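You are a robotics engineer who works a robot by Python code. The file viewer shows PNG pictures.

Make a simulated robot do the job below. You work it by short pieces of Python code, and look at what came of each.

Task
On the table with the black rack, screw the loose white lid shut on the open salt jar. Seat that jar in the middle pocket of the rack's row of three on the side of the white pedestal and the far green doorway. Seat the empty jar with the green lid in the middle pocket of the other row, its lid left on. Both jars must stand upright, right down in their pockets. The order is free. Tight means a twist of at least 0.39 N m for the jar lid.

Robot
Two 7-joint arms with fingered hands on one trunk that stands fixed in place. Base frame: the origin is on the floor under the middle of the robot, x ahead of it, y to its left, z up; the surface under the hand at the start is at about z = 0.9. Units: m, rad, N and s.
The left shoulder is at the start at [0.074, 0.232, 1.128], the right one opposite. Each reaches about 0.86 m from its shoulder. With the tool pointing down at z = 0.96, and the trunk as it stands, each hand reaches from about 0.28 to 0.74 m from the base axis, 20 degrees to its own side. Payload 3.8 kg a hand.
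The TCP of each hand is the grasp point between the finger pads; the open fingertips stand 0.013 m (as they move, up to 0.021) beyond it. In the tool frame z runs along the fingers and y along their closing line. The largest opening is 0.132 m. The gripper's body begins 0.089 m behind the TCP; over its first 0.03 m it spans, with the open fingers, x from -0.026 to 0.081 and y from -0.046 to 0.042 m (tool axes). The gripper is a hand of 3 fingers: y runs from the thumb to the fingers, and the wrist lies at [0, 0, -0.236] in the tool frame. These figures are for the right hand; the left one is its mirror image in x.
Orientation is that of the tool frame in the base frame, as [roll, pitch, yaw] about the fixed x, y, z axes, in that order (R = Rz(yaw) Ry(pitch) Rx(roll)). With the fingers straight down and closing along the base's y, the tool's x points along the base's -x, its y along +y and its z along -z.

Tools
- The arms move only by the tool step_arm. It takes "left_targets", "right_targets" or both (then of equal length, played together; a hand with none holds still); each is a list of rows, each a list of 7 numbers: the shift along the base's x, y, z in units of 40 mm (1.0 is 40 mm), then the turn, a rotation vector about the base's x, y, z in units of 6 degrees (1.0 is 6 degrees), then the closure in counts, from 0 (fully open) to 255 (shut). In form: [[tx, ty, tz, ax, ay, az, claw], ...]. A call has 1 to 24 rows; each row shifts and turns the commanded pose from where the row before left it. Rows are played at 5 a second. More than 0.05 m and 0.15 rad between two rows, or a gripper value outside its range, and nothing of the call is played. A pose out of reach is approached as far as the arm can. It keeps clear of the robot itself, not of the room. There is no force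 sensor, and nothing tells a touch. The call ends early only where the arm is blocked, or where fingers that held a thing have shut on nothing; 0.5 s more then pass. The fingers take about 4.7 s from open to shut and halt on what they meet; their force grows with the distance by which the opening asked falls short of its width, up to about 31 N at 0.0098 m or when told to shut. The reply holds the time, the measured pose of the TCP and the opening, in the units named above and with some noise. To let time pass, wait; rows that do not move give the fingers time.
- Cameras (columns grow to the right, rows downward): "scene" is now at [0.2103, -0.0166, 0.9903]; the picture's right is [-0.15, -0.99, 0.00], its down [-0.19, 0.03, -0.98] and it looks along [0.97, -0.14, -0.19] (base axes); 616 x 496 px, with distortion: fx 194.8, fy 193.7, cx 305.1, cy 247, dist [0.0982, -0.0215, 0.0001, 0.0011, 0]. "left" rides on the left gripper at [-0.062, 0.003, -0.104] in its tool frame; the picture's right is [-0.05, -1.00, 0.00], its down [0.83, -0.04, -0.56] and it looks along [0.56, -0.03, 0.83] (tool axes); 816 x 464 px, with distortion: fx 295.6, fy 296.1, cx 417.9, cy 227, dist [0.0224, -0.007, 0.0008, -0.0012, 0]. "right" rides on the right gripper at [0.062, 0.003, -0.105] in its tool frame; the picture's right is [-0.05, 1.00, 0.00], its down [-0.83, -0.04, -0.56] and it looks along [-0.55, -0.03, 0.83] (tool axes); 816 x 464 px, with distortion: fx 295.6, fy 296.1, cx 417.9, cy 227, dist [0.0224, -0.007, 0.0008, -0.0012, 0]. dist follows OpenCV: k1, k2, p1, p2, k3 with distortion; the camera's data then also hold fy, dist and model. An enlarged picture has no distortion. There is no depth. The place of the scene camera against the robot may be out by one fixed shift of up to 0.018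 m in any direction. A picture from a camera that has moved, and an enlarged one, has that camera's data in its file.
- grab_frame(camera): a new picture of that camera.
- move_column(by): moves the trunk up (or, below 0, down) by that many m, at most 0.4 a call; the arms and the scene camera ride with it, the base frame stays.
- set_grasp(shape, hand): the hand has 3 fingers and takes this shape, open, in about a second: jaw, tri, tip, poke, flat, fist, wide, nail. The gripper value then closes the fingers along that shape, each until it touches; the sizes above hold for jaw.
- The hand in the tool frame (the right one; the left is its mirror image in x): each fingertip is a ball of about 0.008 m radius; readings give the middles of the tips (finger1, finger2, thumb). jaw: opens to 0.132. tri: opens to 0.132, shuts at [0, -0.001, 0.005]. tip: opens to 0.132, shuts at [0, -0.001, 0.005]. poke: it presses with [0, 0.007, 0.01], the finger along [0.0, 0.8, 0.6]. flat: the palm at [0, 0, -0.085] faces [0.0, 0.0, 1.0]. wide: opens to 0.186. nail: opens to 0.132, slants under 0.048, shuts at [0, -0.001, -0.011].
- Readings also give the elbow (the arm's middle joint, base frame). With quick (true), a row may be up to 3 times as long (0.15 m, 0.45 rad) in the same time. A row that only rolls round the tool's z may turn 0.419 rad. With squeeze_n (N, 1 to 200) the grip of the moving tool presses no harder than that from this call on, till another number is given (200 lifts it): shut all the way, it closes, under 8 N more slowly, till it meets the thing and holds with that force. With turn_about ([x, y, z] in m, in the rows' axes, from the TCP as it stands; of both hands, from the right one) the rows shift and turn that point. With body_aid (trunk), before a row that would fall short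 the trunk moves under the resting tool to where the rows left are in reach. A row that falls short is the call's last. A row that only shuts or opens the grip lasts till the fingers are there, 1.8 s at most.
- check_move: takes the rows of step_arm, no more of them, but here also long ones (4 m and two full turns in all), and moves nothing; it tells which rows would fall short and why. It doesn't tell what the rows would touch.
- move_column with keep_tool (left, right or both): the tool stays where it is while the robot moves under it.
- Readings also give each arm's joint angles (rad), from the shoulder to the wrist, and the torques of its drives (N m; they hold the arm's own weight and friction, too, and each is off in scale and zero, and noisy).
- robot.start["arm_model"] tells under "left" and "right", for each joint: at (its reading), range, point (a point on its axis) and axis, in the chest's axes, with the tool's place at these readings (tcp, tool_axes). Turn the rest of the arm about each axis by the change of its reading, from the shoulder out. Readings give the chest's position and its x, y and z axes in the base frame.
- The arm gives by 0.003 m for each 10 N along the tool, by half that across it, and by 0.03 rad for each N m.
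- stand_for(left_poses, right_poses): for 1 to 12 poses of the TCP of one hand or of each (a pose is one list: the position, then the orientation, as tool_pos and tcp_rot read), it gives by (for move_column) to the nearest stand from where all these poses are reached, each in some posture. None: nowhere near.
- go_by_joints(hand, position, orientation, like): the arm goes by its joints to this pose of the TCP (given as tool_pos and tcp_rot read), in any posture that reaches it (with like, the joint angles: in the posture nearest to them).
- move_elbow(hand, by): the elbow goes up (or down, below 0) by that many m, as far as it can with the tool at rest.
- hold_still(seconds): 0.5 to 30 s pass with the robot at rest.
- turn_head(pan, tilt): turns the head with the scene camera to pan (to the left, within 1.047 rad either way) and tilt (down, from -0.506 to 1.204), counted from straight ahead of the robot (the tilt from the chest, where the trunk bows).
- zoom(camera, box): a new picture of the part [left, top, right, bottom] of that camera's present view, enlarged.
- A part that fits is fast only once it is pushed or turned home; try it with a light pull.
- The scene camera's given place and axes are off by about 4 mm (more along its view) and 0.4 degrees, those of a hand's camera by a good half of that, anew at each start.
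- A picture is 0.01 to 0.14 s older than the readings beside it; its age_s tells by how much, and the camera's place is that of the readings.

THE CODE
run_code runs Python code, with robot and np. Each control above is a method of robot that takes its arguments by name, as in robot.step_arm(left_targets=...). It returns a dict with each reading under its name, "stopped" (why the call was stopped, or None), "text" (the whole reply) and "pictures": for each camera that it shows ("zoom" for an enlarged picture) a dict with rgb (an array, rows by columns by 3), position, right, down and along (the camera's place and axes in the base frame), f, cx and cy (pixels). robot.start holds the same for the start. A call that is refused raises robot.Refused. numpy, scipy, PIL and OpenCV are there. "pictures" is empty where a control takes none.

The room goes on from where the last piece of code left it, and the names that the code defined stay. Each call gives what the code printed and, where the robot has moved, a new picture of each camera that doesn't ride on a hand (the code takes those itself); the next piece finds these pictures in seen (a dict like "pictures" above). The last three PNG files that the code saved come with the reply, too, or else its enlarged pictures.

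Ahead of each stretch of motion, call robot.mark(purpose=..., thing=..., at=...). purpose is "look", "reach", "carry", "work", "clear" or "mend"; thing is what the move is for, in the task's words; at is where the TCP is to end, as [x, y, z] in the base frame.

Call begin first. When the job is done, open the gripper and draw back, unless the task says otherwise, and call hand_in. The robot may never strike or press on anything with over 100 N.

Request:
begin()

```text
The code runs in /workdir/runs/start0.
time: 0.0
left_tool_pos: [0.3284, 0.1741, 1.2272]
left_tcp_rot: [-3.141, 0.003, -3.141]
left_finger_gap: 0.1321
left_shape: jaw
left_fingertips: [[-0.0118, 0.0738, 0.0042], [0.0112, 0.0735, 0.0052], [-0.0002, -0.0753, 0.0043]]
left_joint angles: [2.62, 1.299, -1.211, 1.831, -0.744, 2.011, -0.22]
left_joint torques: [9.34, -0.75, 4.07, -3.49, 0.04, 0.04, 0.05]
left_elbow: [0.2516, 0.424, 1.3167]
right_tool_pos: [0.3615, -0.0848, 1.2087]
right_tcp_rot: [-3.141, 0.0, 3.141]
right_finger_gap: 0.1321
right_shape: jaw
right_fingertips: [[0.0119, 0.0746, 0.0051], [-0.0123, 0.0745, 0.0053], [0.0003, -0.0746, 0.0039]]
right_joint angles: [2.452, 0.984, -1.031, 1.698, 2.243, -2.011, -0.063]
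right_joint torques: [8.72, 2.61, 3.66, -3.01, 0.13, 0.02, -0.15]
right_elbow: [0.3227, -0.3434, 1.303]
trunk travel left (down, up): [-0.405, 0.077]
chest position: [0.0315, -0.0004, 1.1055]
chest axes: [[0.9196, -0.0002, -0.3929], [0.0002, 1.0, 0.0], [0.3929, -0.0001, 0.9196]]
head pan, tilt: [-0.148, 0.195]
at 0 s; pictures: scene
```

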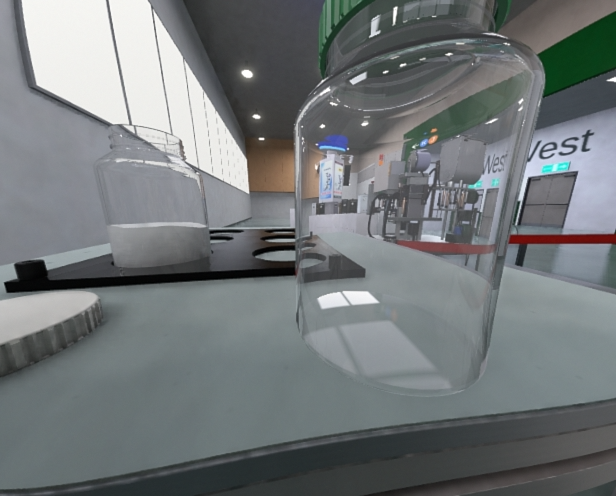

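```python
from PIL import Image
import json
print({k:(v if k not in('pictures',) else list(v.keys())) for k,v in robot.start.items()})
def save(p,name,scale=1):
    im=Image.fromarray(p['rgb'].astype(np.uint8))
    if scale!=1: im=im.resize((int(im.width*scale),int(im.height*scale)),Image.LANCZOS)
    im.save(name)
P={}
for c in ['scene','left','right']:
    r=robot.grab_frame(camera=c)
    P[c+'0']=r['pictures'][c]
    print(c,{k:v for k,v in P[c+'0'].items() if k!='rgb'})
    save(P[c+'0'],c+'0.png',2)
```

```text
{'stopped': None, 'text': 'time: 0.0\nleft_tool_pos: [0.3284, 0.1741, 1.2272]\nleft_tcp_rot: [-3.141, 0.003, -3.141]\nleft_finger_gap: 0.1321\nleft_shape: jaw\nleft_fingertips: [[-0.0118, 0.0738, 0.0042], [0.0112, 0.0735, 0.0052], [-0.0002, -0.0753, 0.0043]]\nleft_joint angles: [2.62, 1.299, -1.211, 1.831, -0.744, 2.011, -0.22]\nleft_joint torques: [9.34, -0.75, 4.07, -3.49, 0.04, 0.04, 0.05]\nleft_elbow: [0.2516, 0.424, 1.3167]\nright_tool_pos: [0.3615, -0.0848, 1.2087]\nright_tcp_rot: [-3.141, 0.0, 3.141]\nright_finger_gap: 0.1321\nright_shape: jaw\nright_fingertips: [[0.0119, 0.0746, 0.0051], [-0.0123, 0.0745, 0.0053], [0.0003, -0.0746, 0.0039]]\nright_joint angles: [2.452, 0.984, -1.031, 1.698, 2.243, -2.011, -0.063]\nright_joint torques: [8.72, 2.61, 3.66, -3.01, 0.13, 0.02, -0.15]\nright_elbow: [0.3227, -0.3434, 1.303]\ntrunk travel left (down, up): [-0.405, 0.077]\nchest position: [0.0315, -0.0004, 1.1055]\nchest axes: [[0.9196, -0.0002, -0.3929], [0.0002, 1.0, 0.0], [0.3929, -0.0001, 0.9196]]\nhead pan, tilt: [-0.148, 0.195]', 'time': 0.0, 'left_tool_pos': [0.3284, 0.1741, 1.2272], 'left_tcp_rot': [-3.141, 0.003, -3.141], 'left_finger_gap': 0.1321, 'left_shape': 'jaw', 'left_fingertips': [[-0.0118, 0.0738, 0.0042], [0.0112, 0.0735, 0.0052], [-0.0002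, -0.0753, 0.0043]], 'left_joint angles': [2.62, 1.299, -1.211, 1.831, -0.744, 2.011, -0.22], 'left_joint torques': [9.34, -0.75, 4.07, -3.49, 0.04, 0.04, 0.05], 'left_elbow': [0.2516, 0.424, 1.3167], 'right_tool_pos': [0.3615, -0.0848, 1.2087], 'right_tcp_rot': [-3.141, 0.0, 3.141], 'right_finger_gap': 0.1321, 'right_shape': 'jaw', 'right_fingertips': [[0.0119, 0.0746, 0.0051], [-0.0123, 0.0745, 0.0053], [0.0003, -0.0746, 0.0039]], 'right_joint angles': [2.452, 0.984, -1.031, 1.698, 2.243, -2.011, -0.063], 'right_joint torques': [8.72, 2.61, 3.66, -3.01, 0.13, 0.02, -0.15], 'right_elbow': [0.3227, -0.3434, 1.303], 'trunk travel left (down, up)': [-0.405, 0.077], 'chest position': [0.0315, -0.0004, 1.1055], 'chest axes': [[0.9196, -0.0002, -0.3929], [0.0002, 1.0, 0.0], [0.3929, -0.0001, 0.9196]], 'head pan, tilt': [-0.148, 0.195], 'pictures': ['scene', 'right', 'left'], 'arm_model': {'left': {'at': [2.62061, 1.29922, -1.21039, 1.83068, -0.74368, 2.00992, -0.21921], 'range': [[-1.15192, 2.96706], [-0.40143, 2.56563], [-2.56563, 2.56563], [0.03491, 2.51327], [-2.86234, 2.86234], [-2.00713, 2.00713], [-3.00197, 3.00197]], 'point': [[0.02, 0.1739, 0.0], [0.0302, 0.2317, 0.0364], [0.0562, 0.296, 0.1038], [0.1195, 0.4242, 0.2808], [0.1292, 0.3535, 0.3505], [0.132, 0.1747, 0.4453], [0.1536, 0.1747, 0.3948]], 'axis': [[0.0, -0.9553, -0.2955], [-0.8673, -0.1471, 0.4755], [-0.2692, -0.6649, -0.6967], [0.9592, -0.1206, -0.2556], [-0.0139, 0.8833, -0.4686], [0.8971, 0.218, 0.3844], [-0.3938, 0.0001, 0.9192]], 'slides': [False, False, False, False, False, False, False], 'tcp': [0.2251, 0.1747, 0.2281], 'tool_axes': [[-0.9192, -0.0006, -0.3938], [-0.0005, 1.0, -0.0003], [0.3938, -0.0001, -0.9192]]}, 'right': {'at': [2.45254, 0.98367, -1.03114, 1.69908, 2.24205, -2.0101, -0.06266], 'range':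 [[-1.15192, 2.96706], [-0.40143, 2.56563], [-2.56563, 2.56563], [0.03491, 2.51327], [-2.86234, 2.86234], [-2.00713, 2.00713], [-3.00197, 3.00197]], 'point': [[0.02, -0.1739, 0.0], [0.033, -0.2322, 0.0345], [0.0806, -0.2735, 0.1079], [0.1903, -0.3445, 0.2942], [0.1937, -0.2678, 0.3579], [0.1704, -0.085, 0.4416], [0.1921, -0.085, 0.3911]], 'axis': [[0.0, -0.9553, 0.2955], [0.7719, -0.1879, -0.6074], [0.4929, -0.4266, 0.7583], [-0.8685, -0.2935, 0.3994], [-0.1148, 0.9031, 0.4139], [0.9177, -0.0631, 0.3921], [0.3929, 0.0006, -0.9196]], 'slides': [False, False, False, False, False, False, False], 'tcp': [0.2633, -0.0849, 0.2243], 'tool_axes': [[-0.9196, 0.0004, -0.3929], [0.0002, 1.0, 0.0007], [0.3929, 0.0006, -0.9196]]}}}
scene {'position': array([ 0.2103, -0.0166,  0.9903]), 'right': array([-0.1475, -0.9891,  0.    ]), 'down': array([-0.1926,  0.0287, -0.9809]), 'along': array([ 0.9701, -0.1447, -0.1947]), 'f': 194.8, 'cx': 305.1, 'cy': 247.0, 'fy': 193.7, 'dist': array([ 0.0982, -0.0215,  0.0001,  0.0011,  0.    ]), 'model': 'radial', 'age_s': 0.026}
left {'position': array([0.3907, 0.1772, 1.3336]), 'right': array([ 5.130e-02, -9.987e-01, -1.000e-04]), 'down': array([-0.831 , -0.0428,  0.5547]), 'along': array([-0.554 , -0.0284, -0.832 ]), 'f': 295.6, 'cx': 417.9, 'cy': 227.0, 'fy': 296.1, 'dist': array([ 0.0224, -0.007 ,  0.0008, -0.0012,  0.    ]), 'model': 'radial', 'age_s': 0.044}
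right {'position': array([ 0.3002, -0.0813,  1.3157]), 'right': array([0.0526, 0.9986, 0.002 ]), 'down': array([ 0.8301, -0.0448,  0.5559]), 'along': array([ 0.5551, -0.0275, -0.8313]), 'f': 295.6, 'cx': 417.9, 'cy': 227.0, 'fy': 296.1, 'dist': array([ 0.0224, -0.007 ,  0.0008, -0.0012,  0.    ]), 'model': 'radial', 'age_s': 0.03}
at 0 s; pictures: scene0.png, left0.png, right0.png
```

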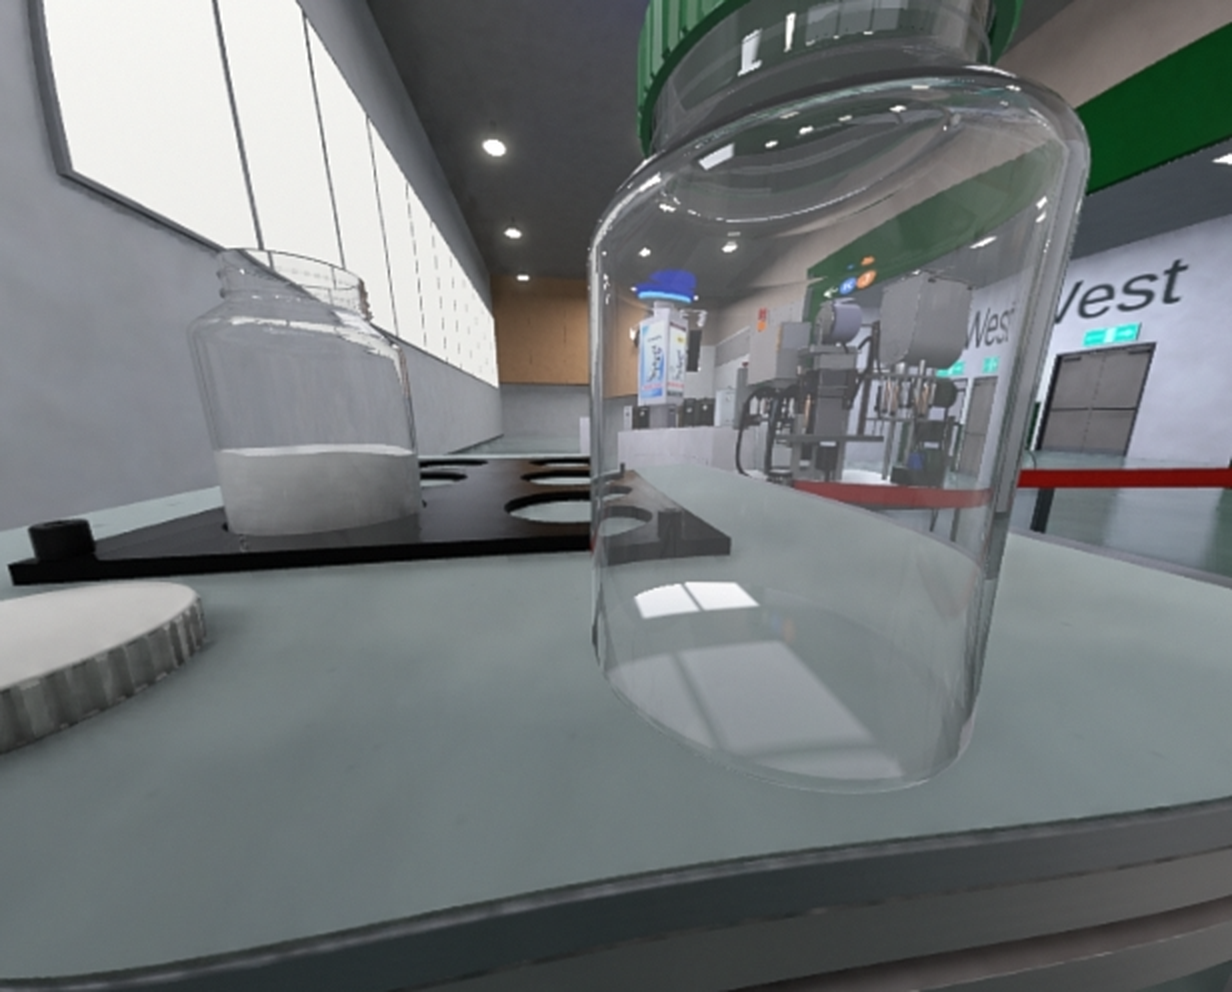

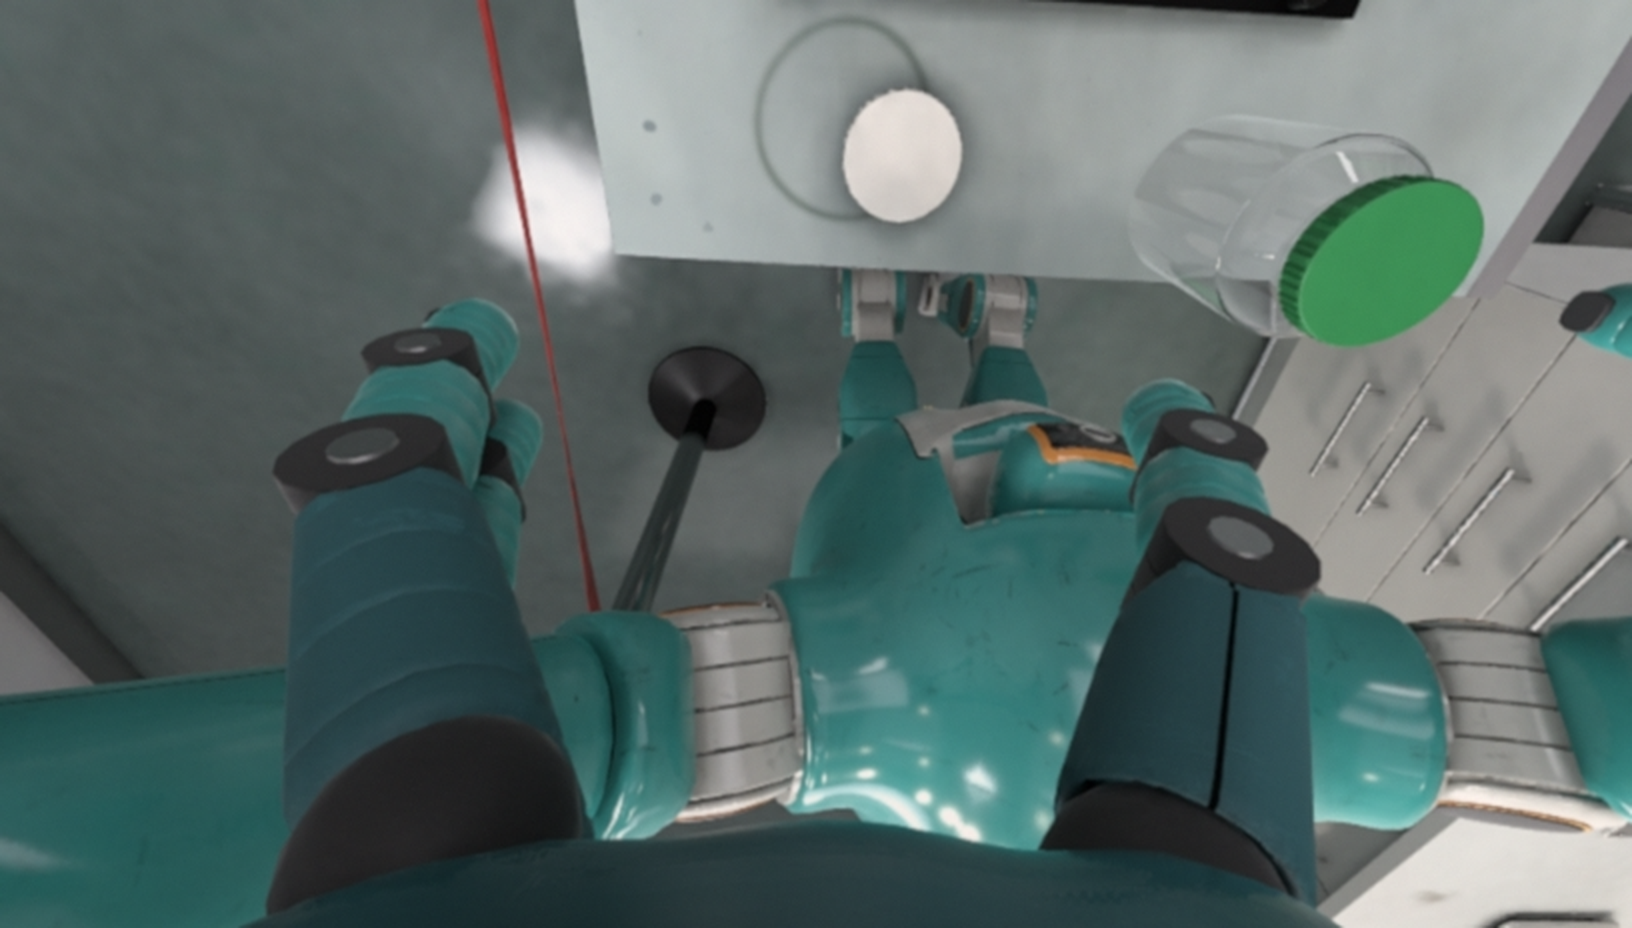

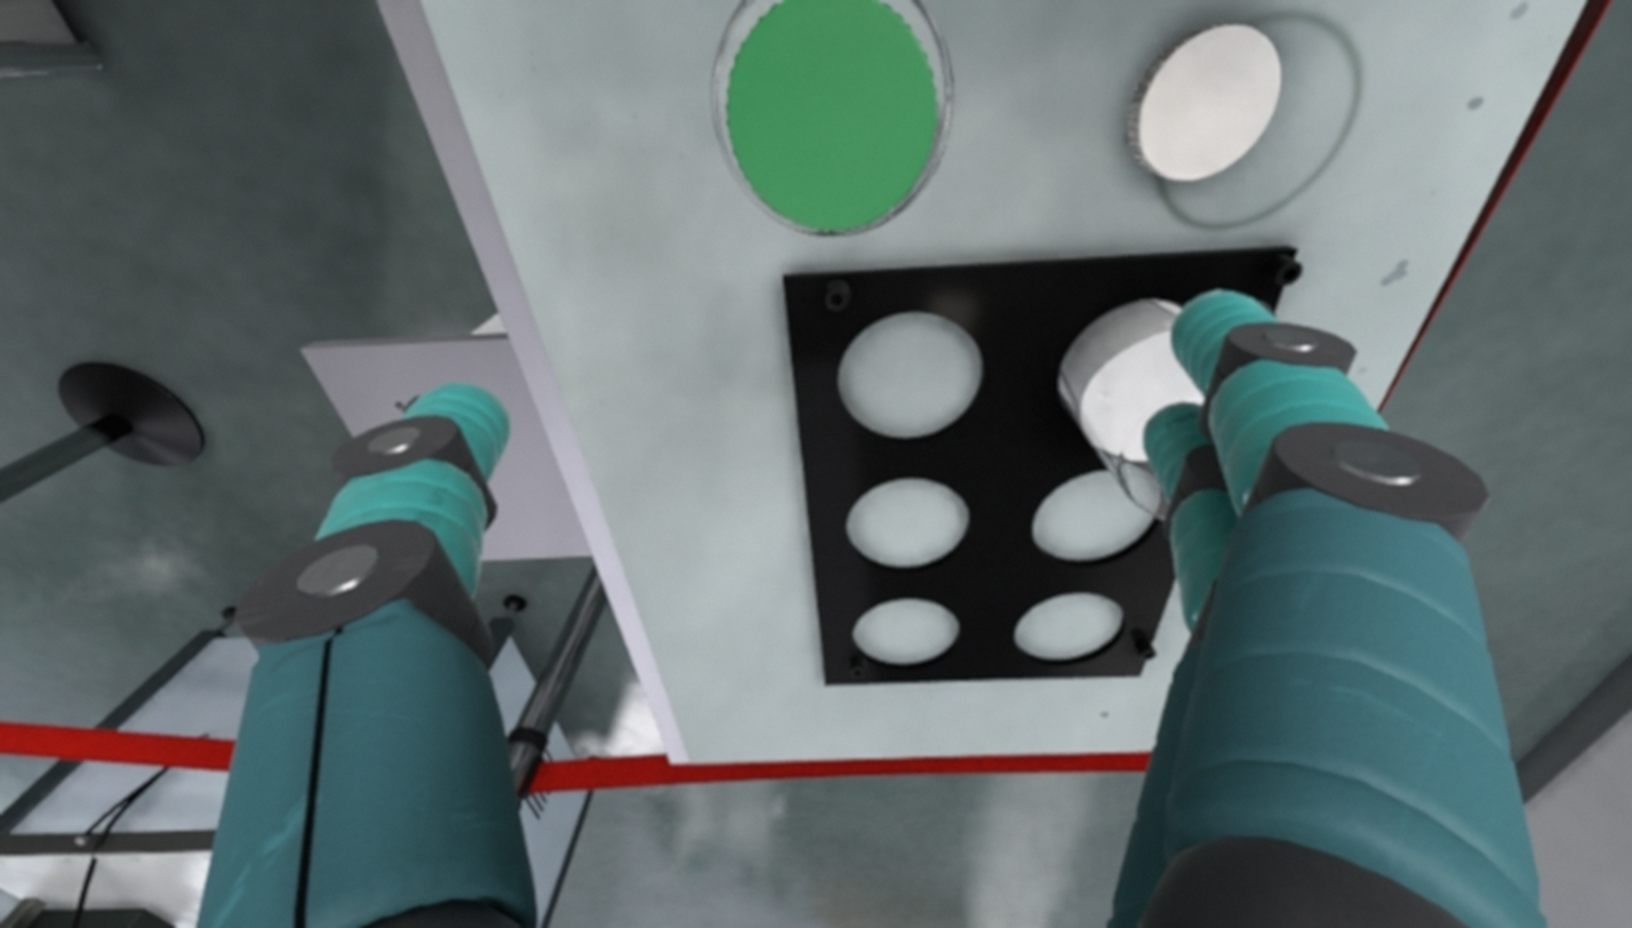

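```python
import cv2
def Z(cam,box,name=None):
    r=robot.zoom(camera=cam,box=box)
    p=r['pictures']['zoom']
    if name: save(p,name); P[name]=p
    return p
p=Z('scene',[416,60,616,300],'z1.png'); print({k:v for k,v in p.items() if k!='rgb'},p['rgb'].shape)
p=Z('scene',[230,120,430,280],'z2.png')
p=Z('scene',[60,100,260,300],'z3.png')
```

```text
{'position': array([ 0.2103, -0.0166,  0.9903]), 'right': array([-0.1475, -0.9891,  0.    ]), 'down': array([-0.1926,  0.0287, -0.9809]), 'along': array([ 0.9701, -0.1447, -0.1947]), 'f': 432.6, 'cx': -29.5, 'cy': 386.1, 'age_s': 0.026} (500, 616, 3)
at 0 s; pictures: z1.png, z2.png, z3.png
```

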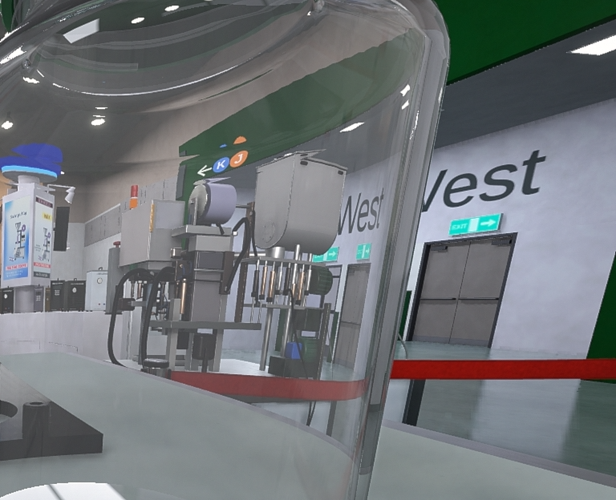

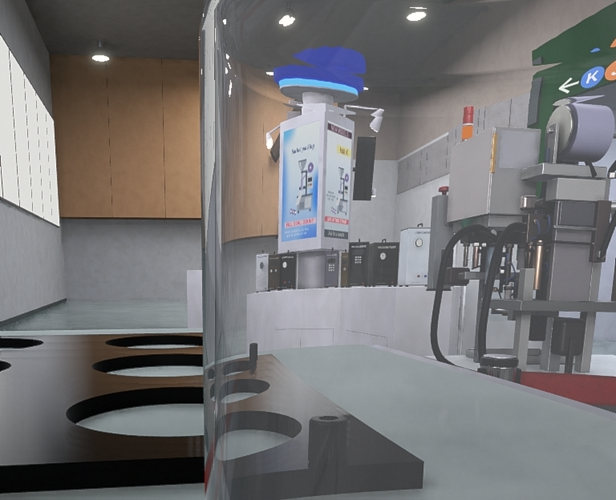

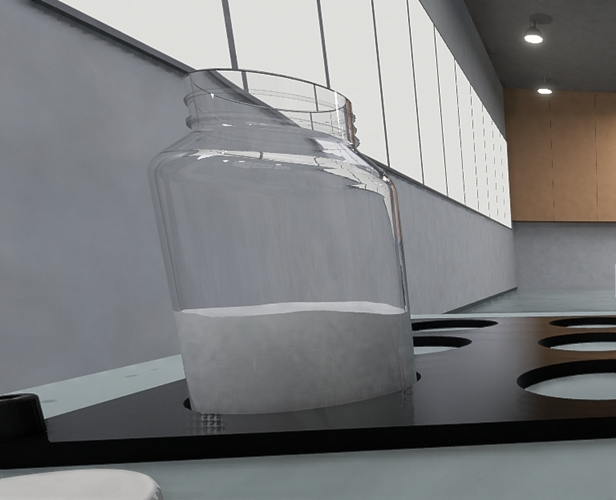

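```python
from scipy.spatial.transform import Rotation as Rot
from scipy.optimize import least_squares
def Kd(p):
    K=np.array([[p['f'],0,p['cx']],[0,p.get('fy',p['f']),p['cy']],[0,0,1.]])
    return K,np.array(p.get('dist',np.zeros(5)),float)
def Rc(p):
    M=np.array([p['right'],p['down'],p['along']],float)
    u,s,vt=np.linalg.svd(M); return u@vt
def rays(p,uv):
    K,d=Kd(p); uv=np.array(uv,float).reshape(-1,1,2)
    n=cv2.undistortPointsIter(uv,K,d,None,None,(3,50,1e-9)).reshape(-1,2)
    v=np.c_[n,np.ones(len(n))]@Rc(p)
    return v/np.linalg.norm(v,axis=1)[:,None]
def onz(p,uv,z):
    v=rays(p,uv); o=np.array(p['position'])
    return o+v*((z-o[2])/v[:,2])[:,None]
def proj(p,X):
    K,d=Kd(p); X=(np.array(X,float).reshape(-1,3)-p['position'])@Rc(p).T
    return cv2.projectPoints(X,np.zeros(3),np.zeros(3),K,d)[0].reshape(-1,2)
def tri(obs):
    A=np.zeros((3,3));b=np.zeros(3)
    for p,uv in obs:
        v=rays(p,uv)[0];M=np.eye(3)-np.outer(v,v);A+=M;b+=M@p['position']
    X=np.linalg.solve(A,b)
    return X,[np.round(proj(p,X)[0]-uv,1) for p,uv in obs]
np.set_printoptions(precision=4,suppress=True,linewidth=150)
a=Z('right',[370,110,680,360],'r_rack.png')
b=Z('right',[340,0,680,130],'r_lids.png')
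c=Z('left',[400,0,760,190],'l_lids.png')
for p in (a,b,c): print({k:v for k,v in p.items() if k!='rgb'},p['rgb'].shape)
```

```text
{'position': array([ 0.3002, -0.0813,  1.3157]), 'right': array([0.0526, 0.9986, 0.002 ]), 'down': array([ 0.8301, -0.0448,  0.5559]), 'along': array([ 0.5551, -0.0275, -0.8313]), 'f': 546.3, 'cx': 212.3, 'cy': 215.1, 'age_s': 0.03} (459, 816, 3)
{'position': array([ 0.3002, -0.0813,  1.3157]), 'right': array([0.0526, 0.9986, 0.002 ]), 'down': array([ 0.8301, -0.0448,  0.5559]), 'along': array([ 0.5551, -0.0275, -0.8313]), 'f': 716.1, 'cx': 187.6, 'cy': 567.8, 'age_s': 0.03} (459, 816, 3)
{'position': array([0.3907, 0.1772, 1.3336]), 'right': array([ 0.0513, -0.9987, -0.0001]), 'down': array([-0.831 , -0.0428,  0.5547]), 'along': array([-0.554 , -0.0284, -0.832 ]), 'f': 677.3, 'cx': 40.9, 'cy': 528.8, 'age_s': 0.044} (459, 816, 3)
at 0 s; pictures: r_rack.png, r_lids.png, l_lids.png
```

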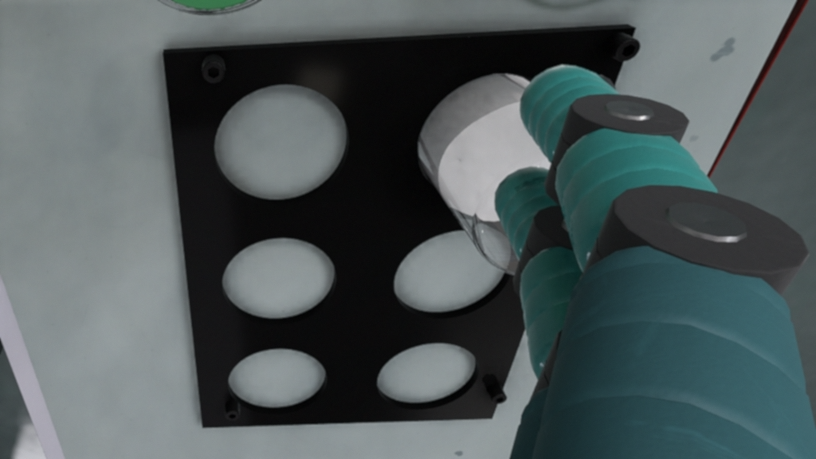

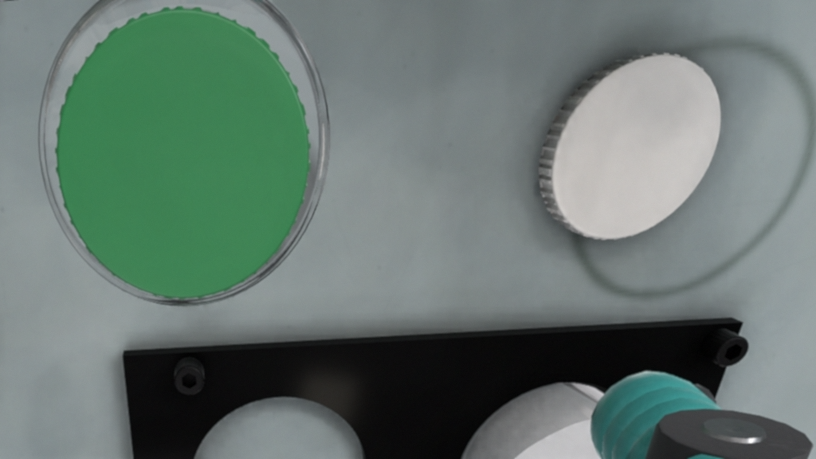

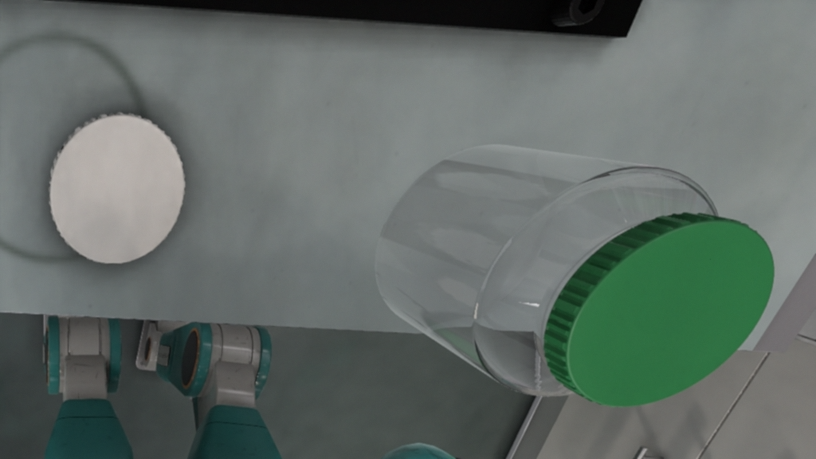

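```python
def contour(mask,seed):
    n,l=cv2.connectedComponents(mask.astype(np.uint8))
    m=(l==l[seed[1],seed[0]]).astype(np.uint8)
    m4=cv2.resize(cv2.GaussianBlur(m.astype(np.float32),(0,0),0.8),None,fx=4,fy=4,interpolation=cv2.INTER_LINEAR)>0.5
    cs,_=cv2.findContours(m4.astype(np.uint8),cv2.RETR_EXTERNAL,cv2.CHAIN_APPROX_NONE)
    return (max(cs,key=len)[::4,0,:]+0.5)/4-0.5
def fitc(views,x0,fixz=None,fs=0.0005):
    def f(x):
        z=x[3] if fixz is None else fixz
        return np.concatenate([np.linalg.norm(onz(p,uv,z)[:,:2]-x[:2],axis=1)-x[2] for p,uv in views])
    s=least_squares(f,x0,loss='cauchy',f_scale=fs); return s.x,np.std(s.fun)
R1,L1,RR=P['r_lids.png'],P['l_lids.png'],P['r_rack.png']
for p,pts in((R1,[(640,150),(548,170),(500,150),(180,150)]),(L1,[(120,190),(300,150),(680,320),(590,280)]),(RR,[(280,140),(380,140),(280,280)])):
    print([p['rgb'][v,u] for u,v in pts])
def wm(p,t): a=p['rgb'].astype(int); return a[...,0]>t
cw1=contour(wm(R1,150),(640,150)); cw2=contour(wm(L1,135),(120,190))
print('white',fitc([(R1,cw1),(L1,cw2)],[.3,.15,.035,.92]))
def gm(p,t): a=p['rgb'].astype(int); return (a[...,1]-a[...,0]>30)&(a[...,1]>t)
cg1=contour(gm(R1,80),(180,150)); cg2=contour(cv2.morphologyEx(gm(L1,92).astype(np.uint8),cv2.MORPH_OPEN,np.ones((5,5))),(680,320))
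print('green',fitc([(R1,cg1),(L1,cg2)],[.33,-.08,.035,1.08]))
print('rack corner',tri([(R1,(124,353)),(L1,(627,36))]))
print('bolt',tri([(R1,(189,381)),(L1,(587,5))]))
```

```text
[array([193, 190, 187], dtype=uint8), array([127, 127, 125], dtype=uint8), array([120, 128, 128], dtype=uint8), array([ 63, 129,  83], dtype=uint8)]
[array([182, 176, 172], dtype=uint8), array([125, 131, 128], dtype=uint8), array([ 46, 109,  64], dtype=uint8), array([24, 57, 34], dtype=uint8)]
[array([126, 134, 135], dtype=uint8), array([8, 7, 7], dtype=uint8), array([144, 152, 153], dtype=uint8)]
white (array([0.3371, 0.1332, 0.0382, 0.9178]), np.float64(0.0013314909728247375))
green (array([ 0.3201, -0.0857,  0.0383,  1.0522]), np.float64(0.0017509928185382086))
rack corner (array([ 0.4244, -0.1236,  0.9026]), [array([ 0.3, -1. ]), array([ 1.2, -1.3])])
bolt (array([ 0.4352, -0.0862,  0.9205]), [array([ 1.1, -3.7]), array([ 4.3, -4.9])])
at 0 s; pictures: none, as the robot has not moved
```

```python
def circ(c,r,z,n=120):
    t=np.linspace(0,2*np.pi,n); return np.c_[c[0]+r*np.cos(t),c[1]+r*np.sin(t),np.full(n,z)]
def over(p,name,curves=(),pts=(),s=2):
    im=cv2.resize(p['rgb'].astype(np.uint8),None,fx=s,fy=s,interpolation=cv2.INTER_CUBIC)
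    cols=[(255,0,0),(0,0,255),(255,255,0),(255,0,255),(0,255,255),(255,128,0)]
    for i,C in enumerate(curves):
        for u in (proj(p,C)+.5)*s-.5:
            if np.abs(u).max()<1e4: cv2.circle(im,(int(round(u[0])),int(round(u[1]))),1,cols[i%6],-1)
    for q in pts:
        for u in (np.array(q)+.5)*s-.5: cv2.circle(im,(int(round(u[0])),int(round(u[1]))),0,(0,255,0),-1)
    Image.fromarray(im).save(name)
def wm2(p,t): a=cv2.GaussianBlur(p['rgb'].astype(np.float32),(0,0),.7); return (a[...,0]>t)&(a[...,0]>a[...,1]-1)
op=lambda m,k=5: cv2.morphologyEx(m.astype(np.uint8),cv2.MORPH_OPEN,cv2.getStructuringElement(cv2.MORPH_ELLIPSE,(k,k)))
cw1=contour(op(wm2(R1,160),25),(640,150)); cw2=contour(op(wm2(L1,140),25),(120,190))
for z in (0.91,0.915,0.92):
    print(z,fitc([(R1,cw1)],[.3,.15,.035],z),fitc([(L1,cw2)],[.3,.15,.035],z))
for z in (1.045,1.05,1.055):
    print(z,fitc([(R1,cg1)],[.3,-.08,.035],z),fitc([(L1,cg2)],[.3,-.08,.035],z))
over(R1,'a.png',[circ((.3371,.1332),.0382,.9178),circ((.3201,-.0857),.0383,1.0522)],[cw1,cg1])
over(L1,'b.png',[circ((.3371,.1332),.0382,.9178),circ((.3201,-.0857),.0383,1.0522)],[cw2,cg2])
m=RR['rgb'][...,1]>70
for s in [(280,140),(280,280),(278,378),(427,373)]:
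    c=contour(m,s); print(s,[fitc([(RR,c)],list(onz(RR,s,.905)[0,:2])+[.045],z) for z in (.905,)])
print(onz(RR,[(164,50),(630,27),(202,427),(492,417)],.91))
over(P['scene0'],'c.png',[circ((.3371,.1332),.0382,.9178),circ((.3201,-.0857),.0383,1.0522),circ((.3201,-.0857),.043,.9)])
```

```text
0.91 (array([0.3377, 0.1374, 0.0387]), np.float64(0.0001679453511442479)) (array([0.3387, 0.1319, 0.0375]), np.float64(0.0001436710533183434))
0.915 (array([0.3373, 0.1347, 0.0382]), np.float64(0.00016587530494942688)) (array([0.3393, 0.1324, 0.0371]), np.float64(0.00014197490856898424))
0.92 (array([0.3368, 0.1321, 0.0377]), np.float64(0.00016380526939426728)) (array([0.3399, 0.133 , 0.0366]), np.float64(0.00014027877644595153))
1.045 (array([ 0.3215, -0.0835,  0.0416]), np.float64(0.00018064886367011597)) (array([ 0.3184, -0.0925,  0.0391]), np.float64(0.0002558753936306742))
1.05 (array([ 0.3211, -0.0835,  0.0408]), np.float64(0.0001773063563572162)) (array([ 0.3196, -0.0878,  0.0384]), np.float64(0.00025135059847152517))
1.055 (array([ 0.3207, -0.0834,  0.0401]), np.float64(0.00017396429731354114)) (array([ 0.3209, -0.0831,  0.0377]), np.float64(0.00024682820336089213))
(280, 140) [(array([ 0.5076, -0.0349,  0.0526]), np.float64(0.0006756155097473611))]
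(280, 280) [(array([ 0.6542, -0.0343,  0.0515]), np.float64(0.0011574958184181053))]
(278, 378) [(array([ 0.8007, -0.0347,  0.0501]), np.float64(0.0015593976308562849))]
(427, 373) [(array([0.801 , 0.134 , 0.0496]), np.float64(0.0017126275319323664))]
[[ 0.4218 -0.1228  0.91  ]
 [ 0.4232  0.2172  0.91  ]
 [ 0.8775 -0.1233  0.91  ]
 [ 0.8773  0.222   0.91  ]]
at 0 s; pictures: a.png, b.png, c.png
```

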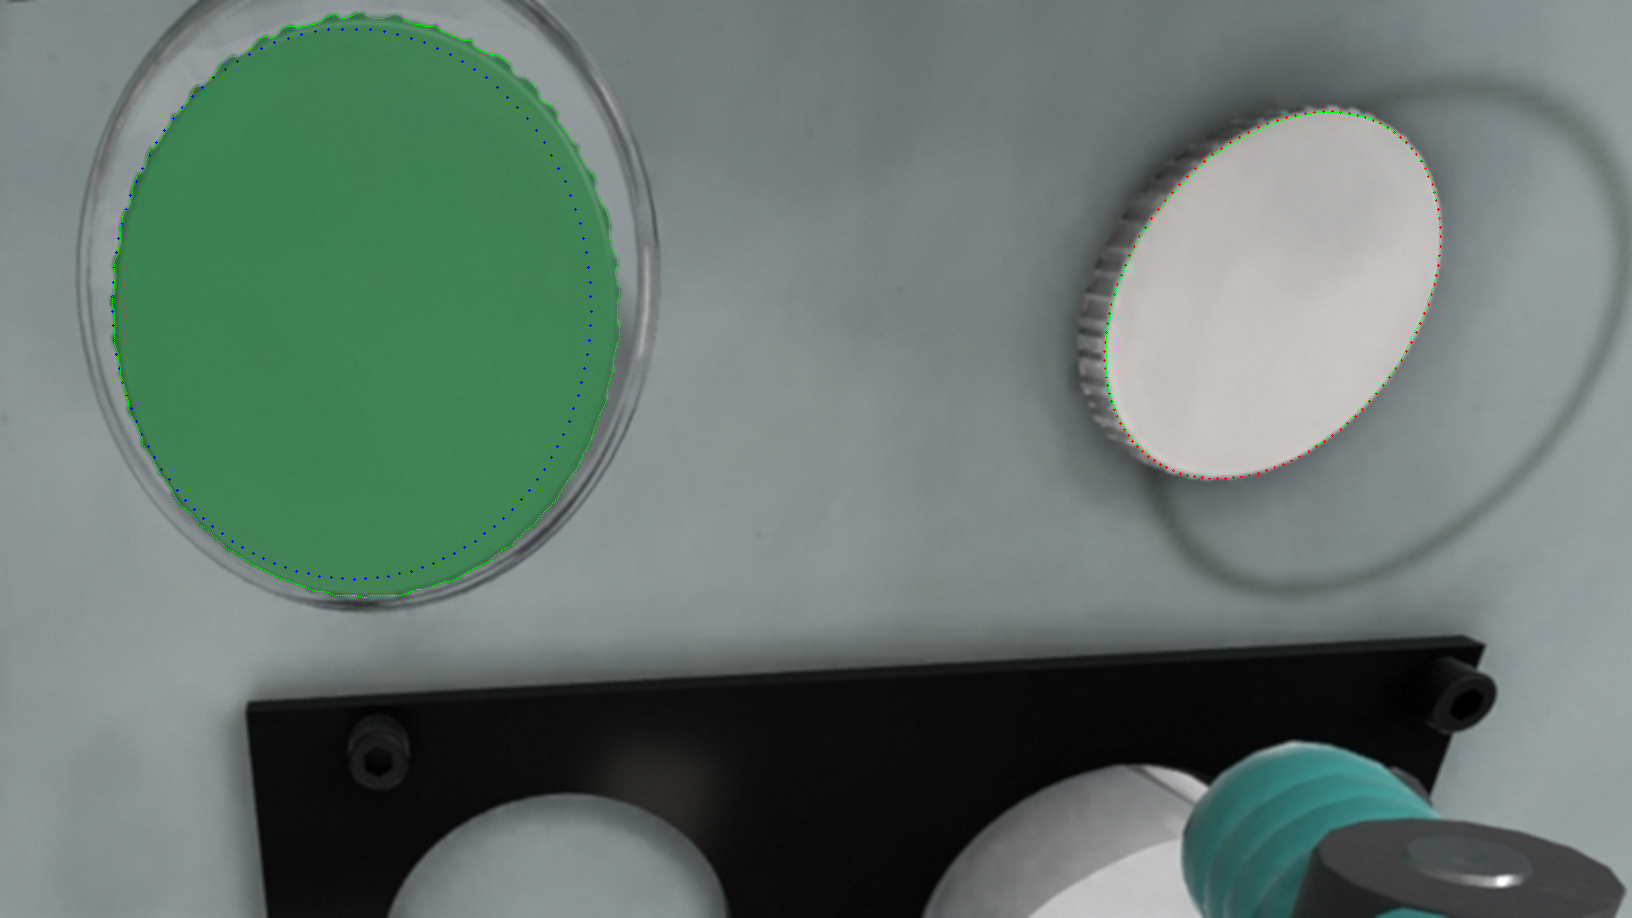

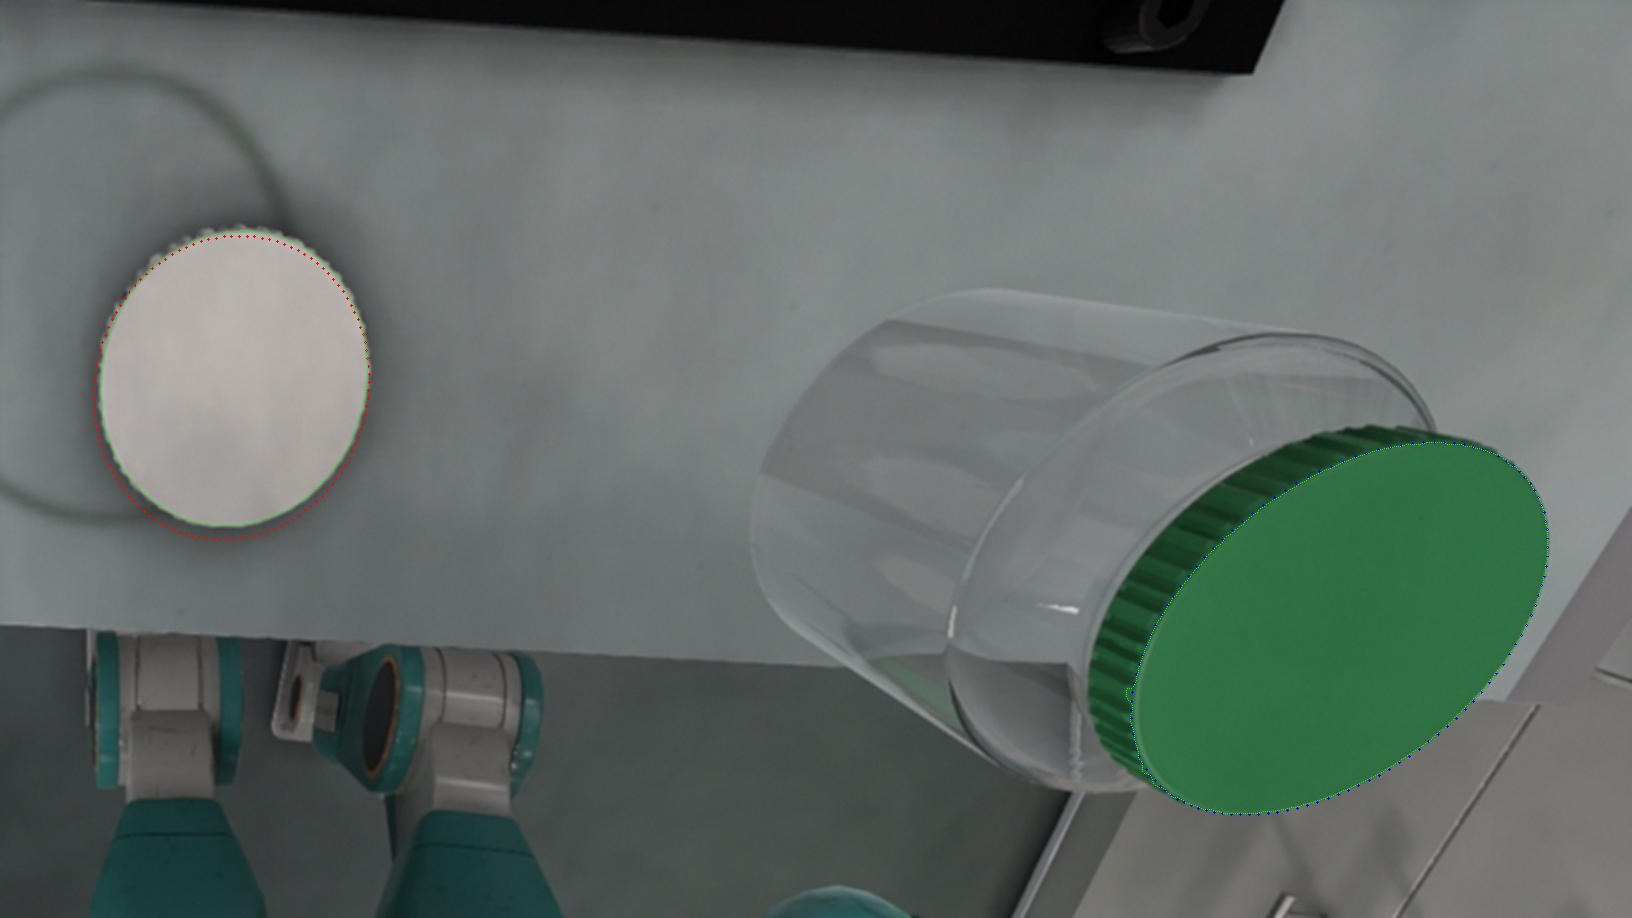

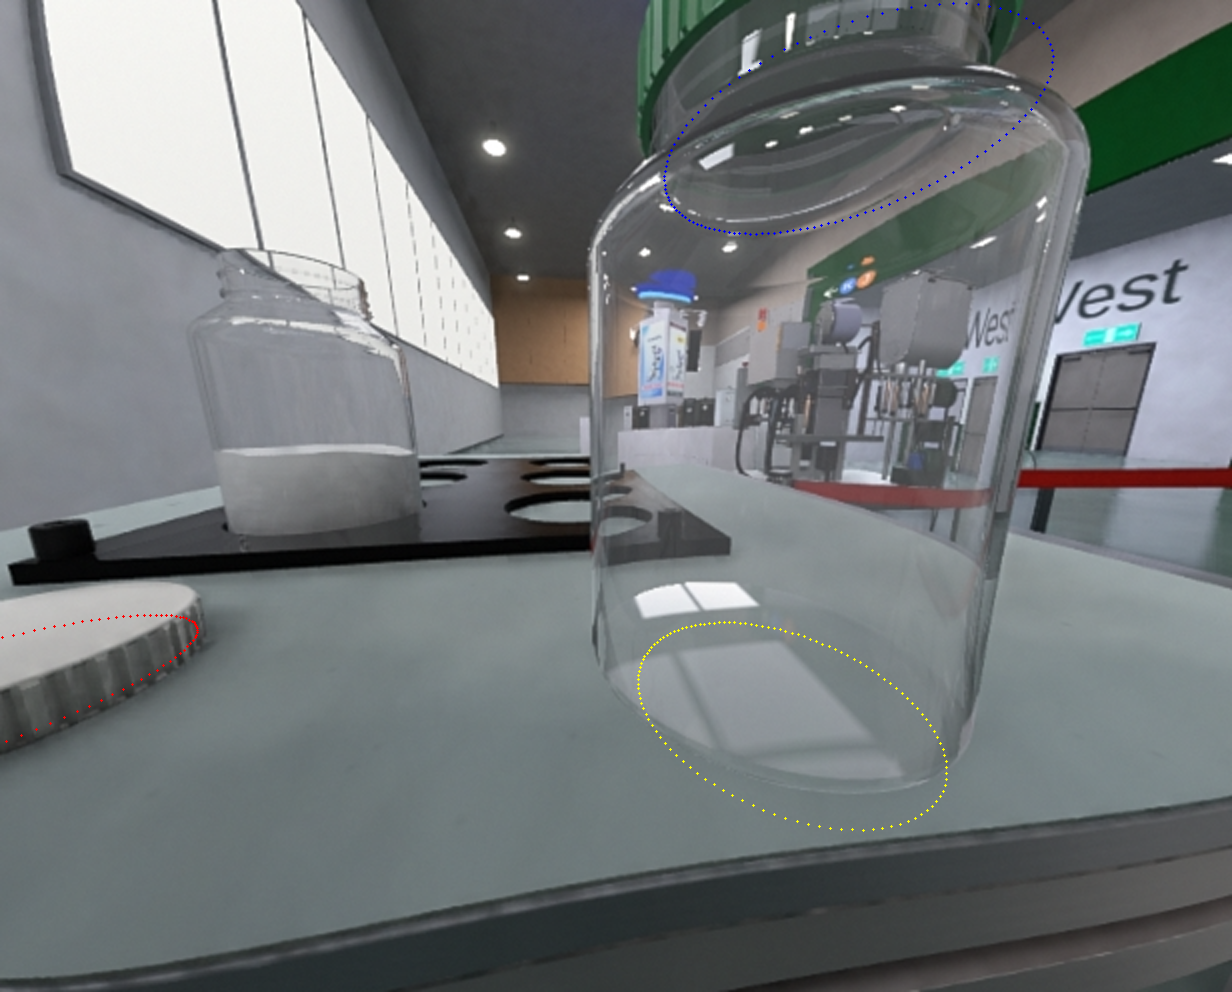

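```python
S1=Z('scene',[0,240,140,380],'s_lid.png')
S2=Z('scene',[80,110,240,280],'s_salt.png')
S3=Z('scene',[200,210,310,290],'s_rack.png')
for n in ['s_lid.png','s_salt.png','s_rack.png']: save(P[n],n,2)
st=robot.start
def pose(r,h): return np.array(r[h+'_tool_pos']),Rot.from_euler('xyz',r[h+'_tcp_rot']).as_matrix()
t,R=pose(st,'right'); p=P['right0']
for name,uv,x in [('thumb tip',(458,425),0),('thumb j3',(394,440),.0095),('thumb j2',(338,570),.0105),('f tip',(1222,335),.012),('f j3',(1290,340),.0215),('f j2',(1378,462),.0225),('j2 edge',(1487,495),.0225),('j2 edge',(1275,440),.0225)]:
    o=R.T@(p['position']-t); v=R.T@rays(p,np.array(uv)/2)[0]
    print(name,o+v*(x-o[0])/v[0])
```

```text
thumb tip [ 0.     -0.0801  0.0024]
thumb j3 [ 0.0095 -0.0761 -0.0188]
thumb j2 [ 0.0105 -0.0619 -0.0521]
f tip [0.012  0.0769 0.0027]
f j3 [ 0.0215  0.0712 -0.0216]
f j2 [ 0.0225  0.0591 -0.055 ]
j2 edge [ 0.0225  0.0648 -0.061 ]
j2 edge [ 0.0225  0.0515 -0.05  ]
at 0 s; pictures: s_lid.png, s_salt.png, s_rack.png
```

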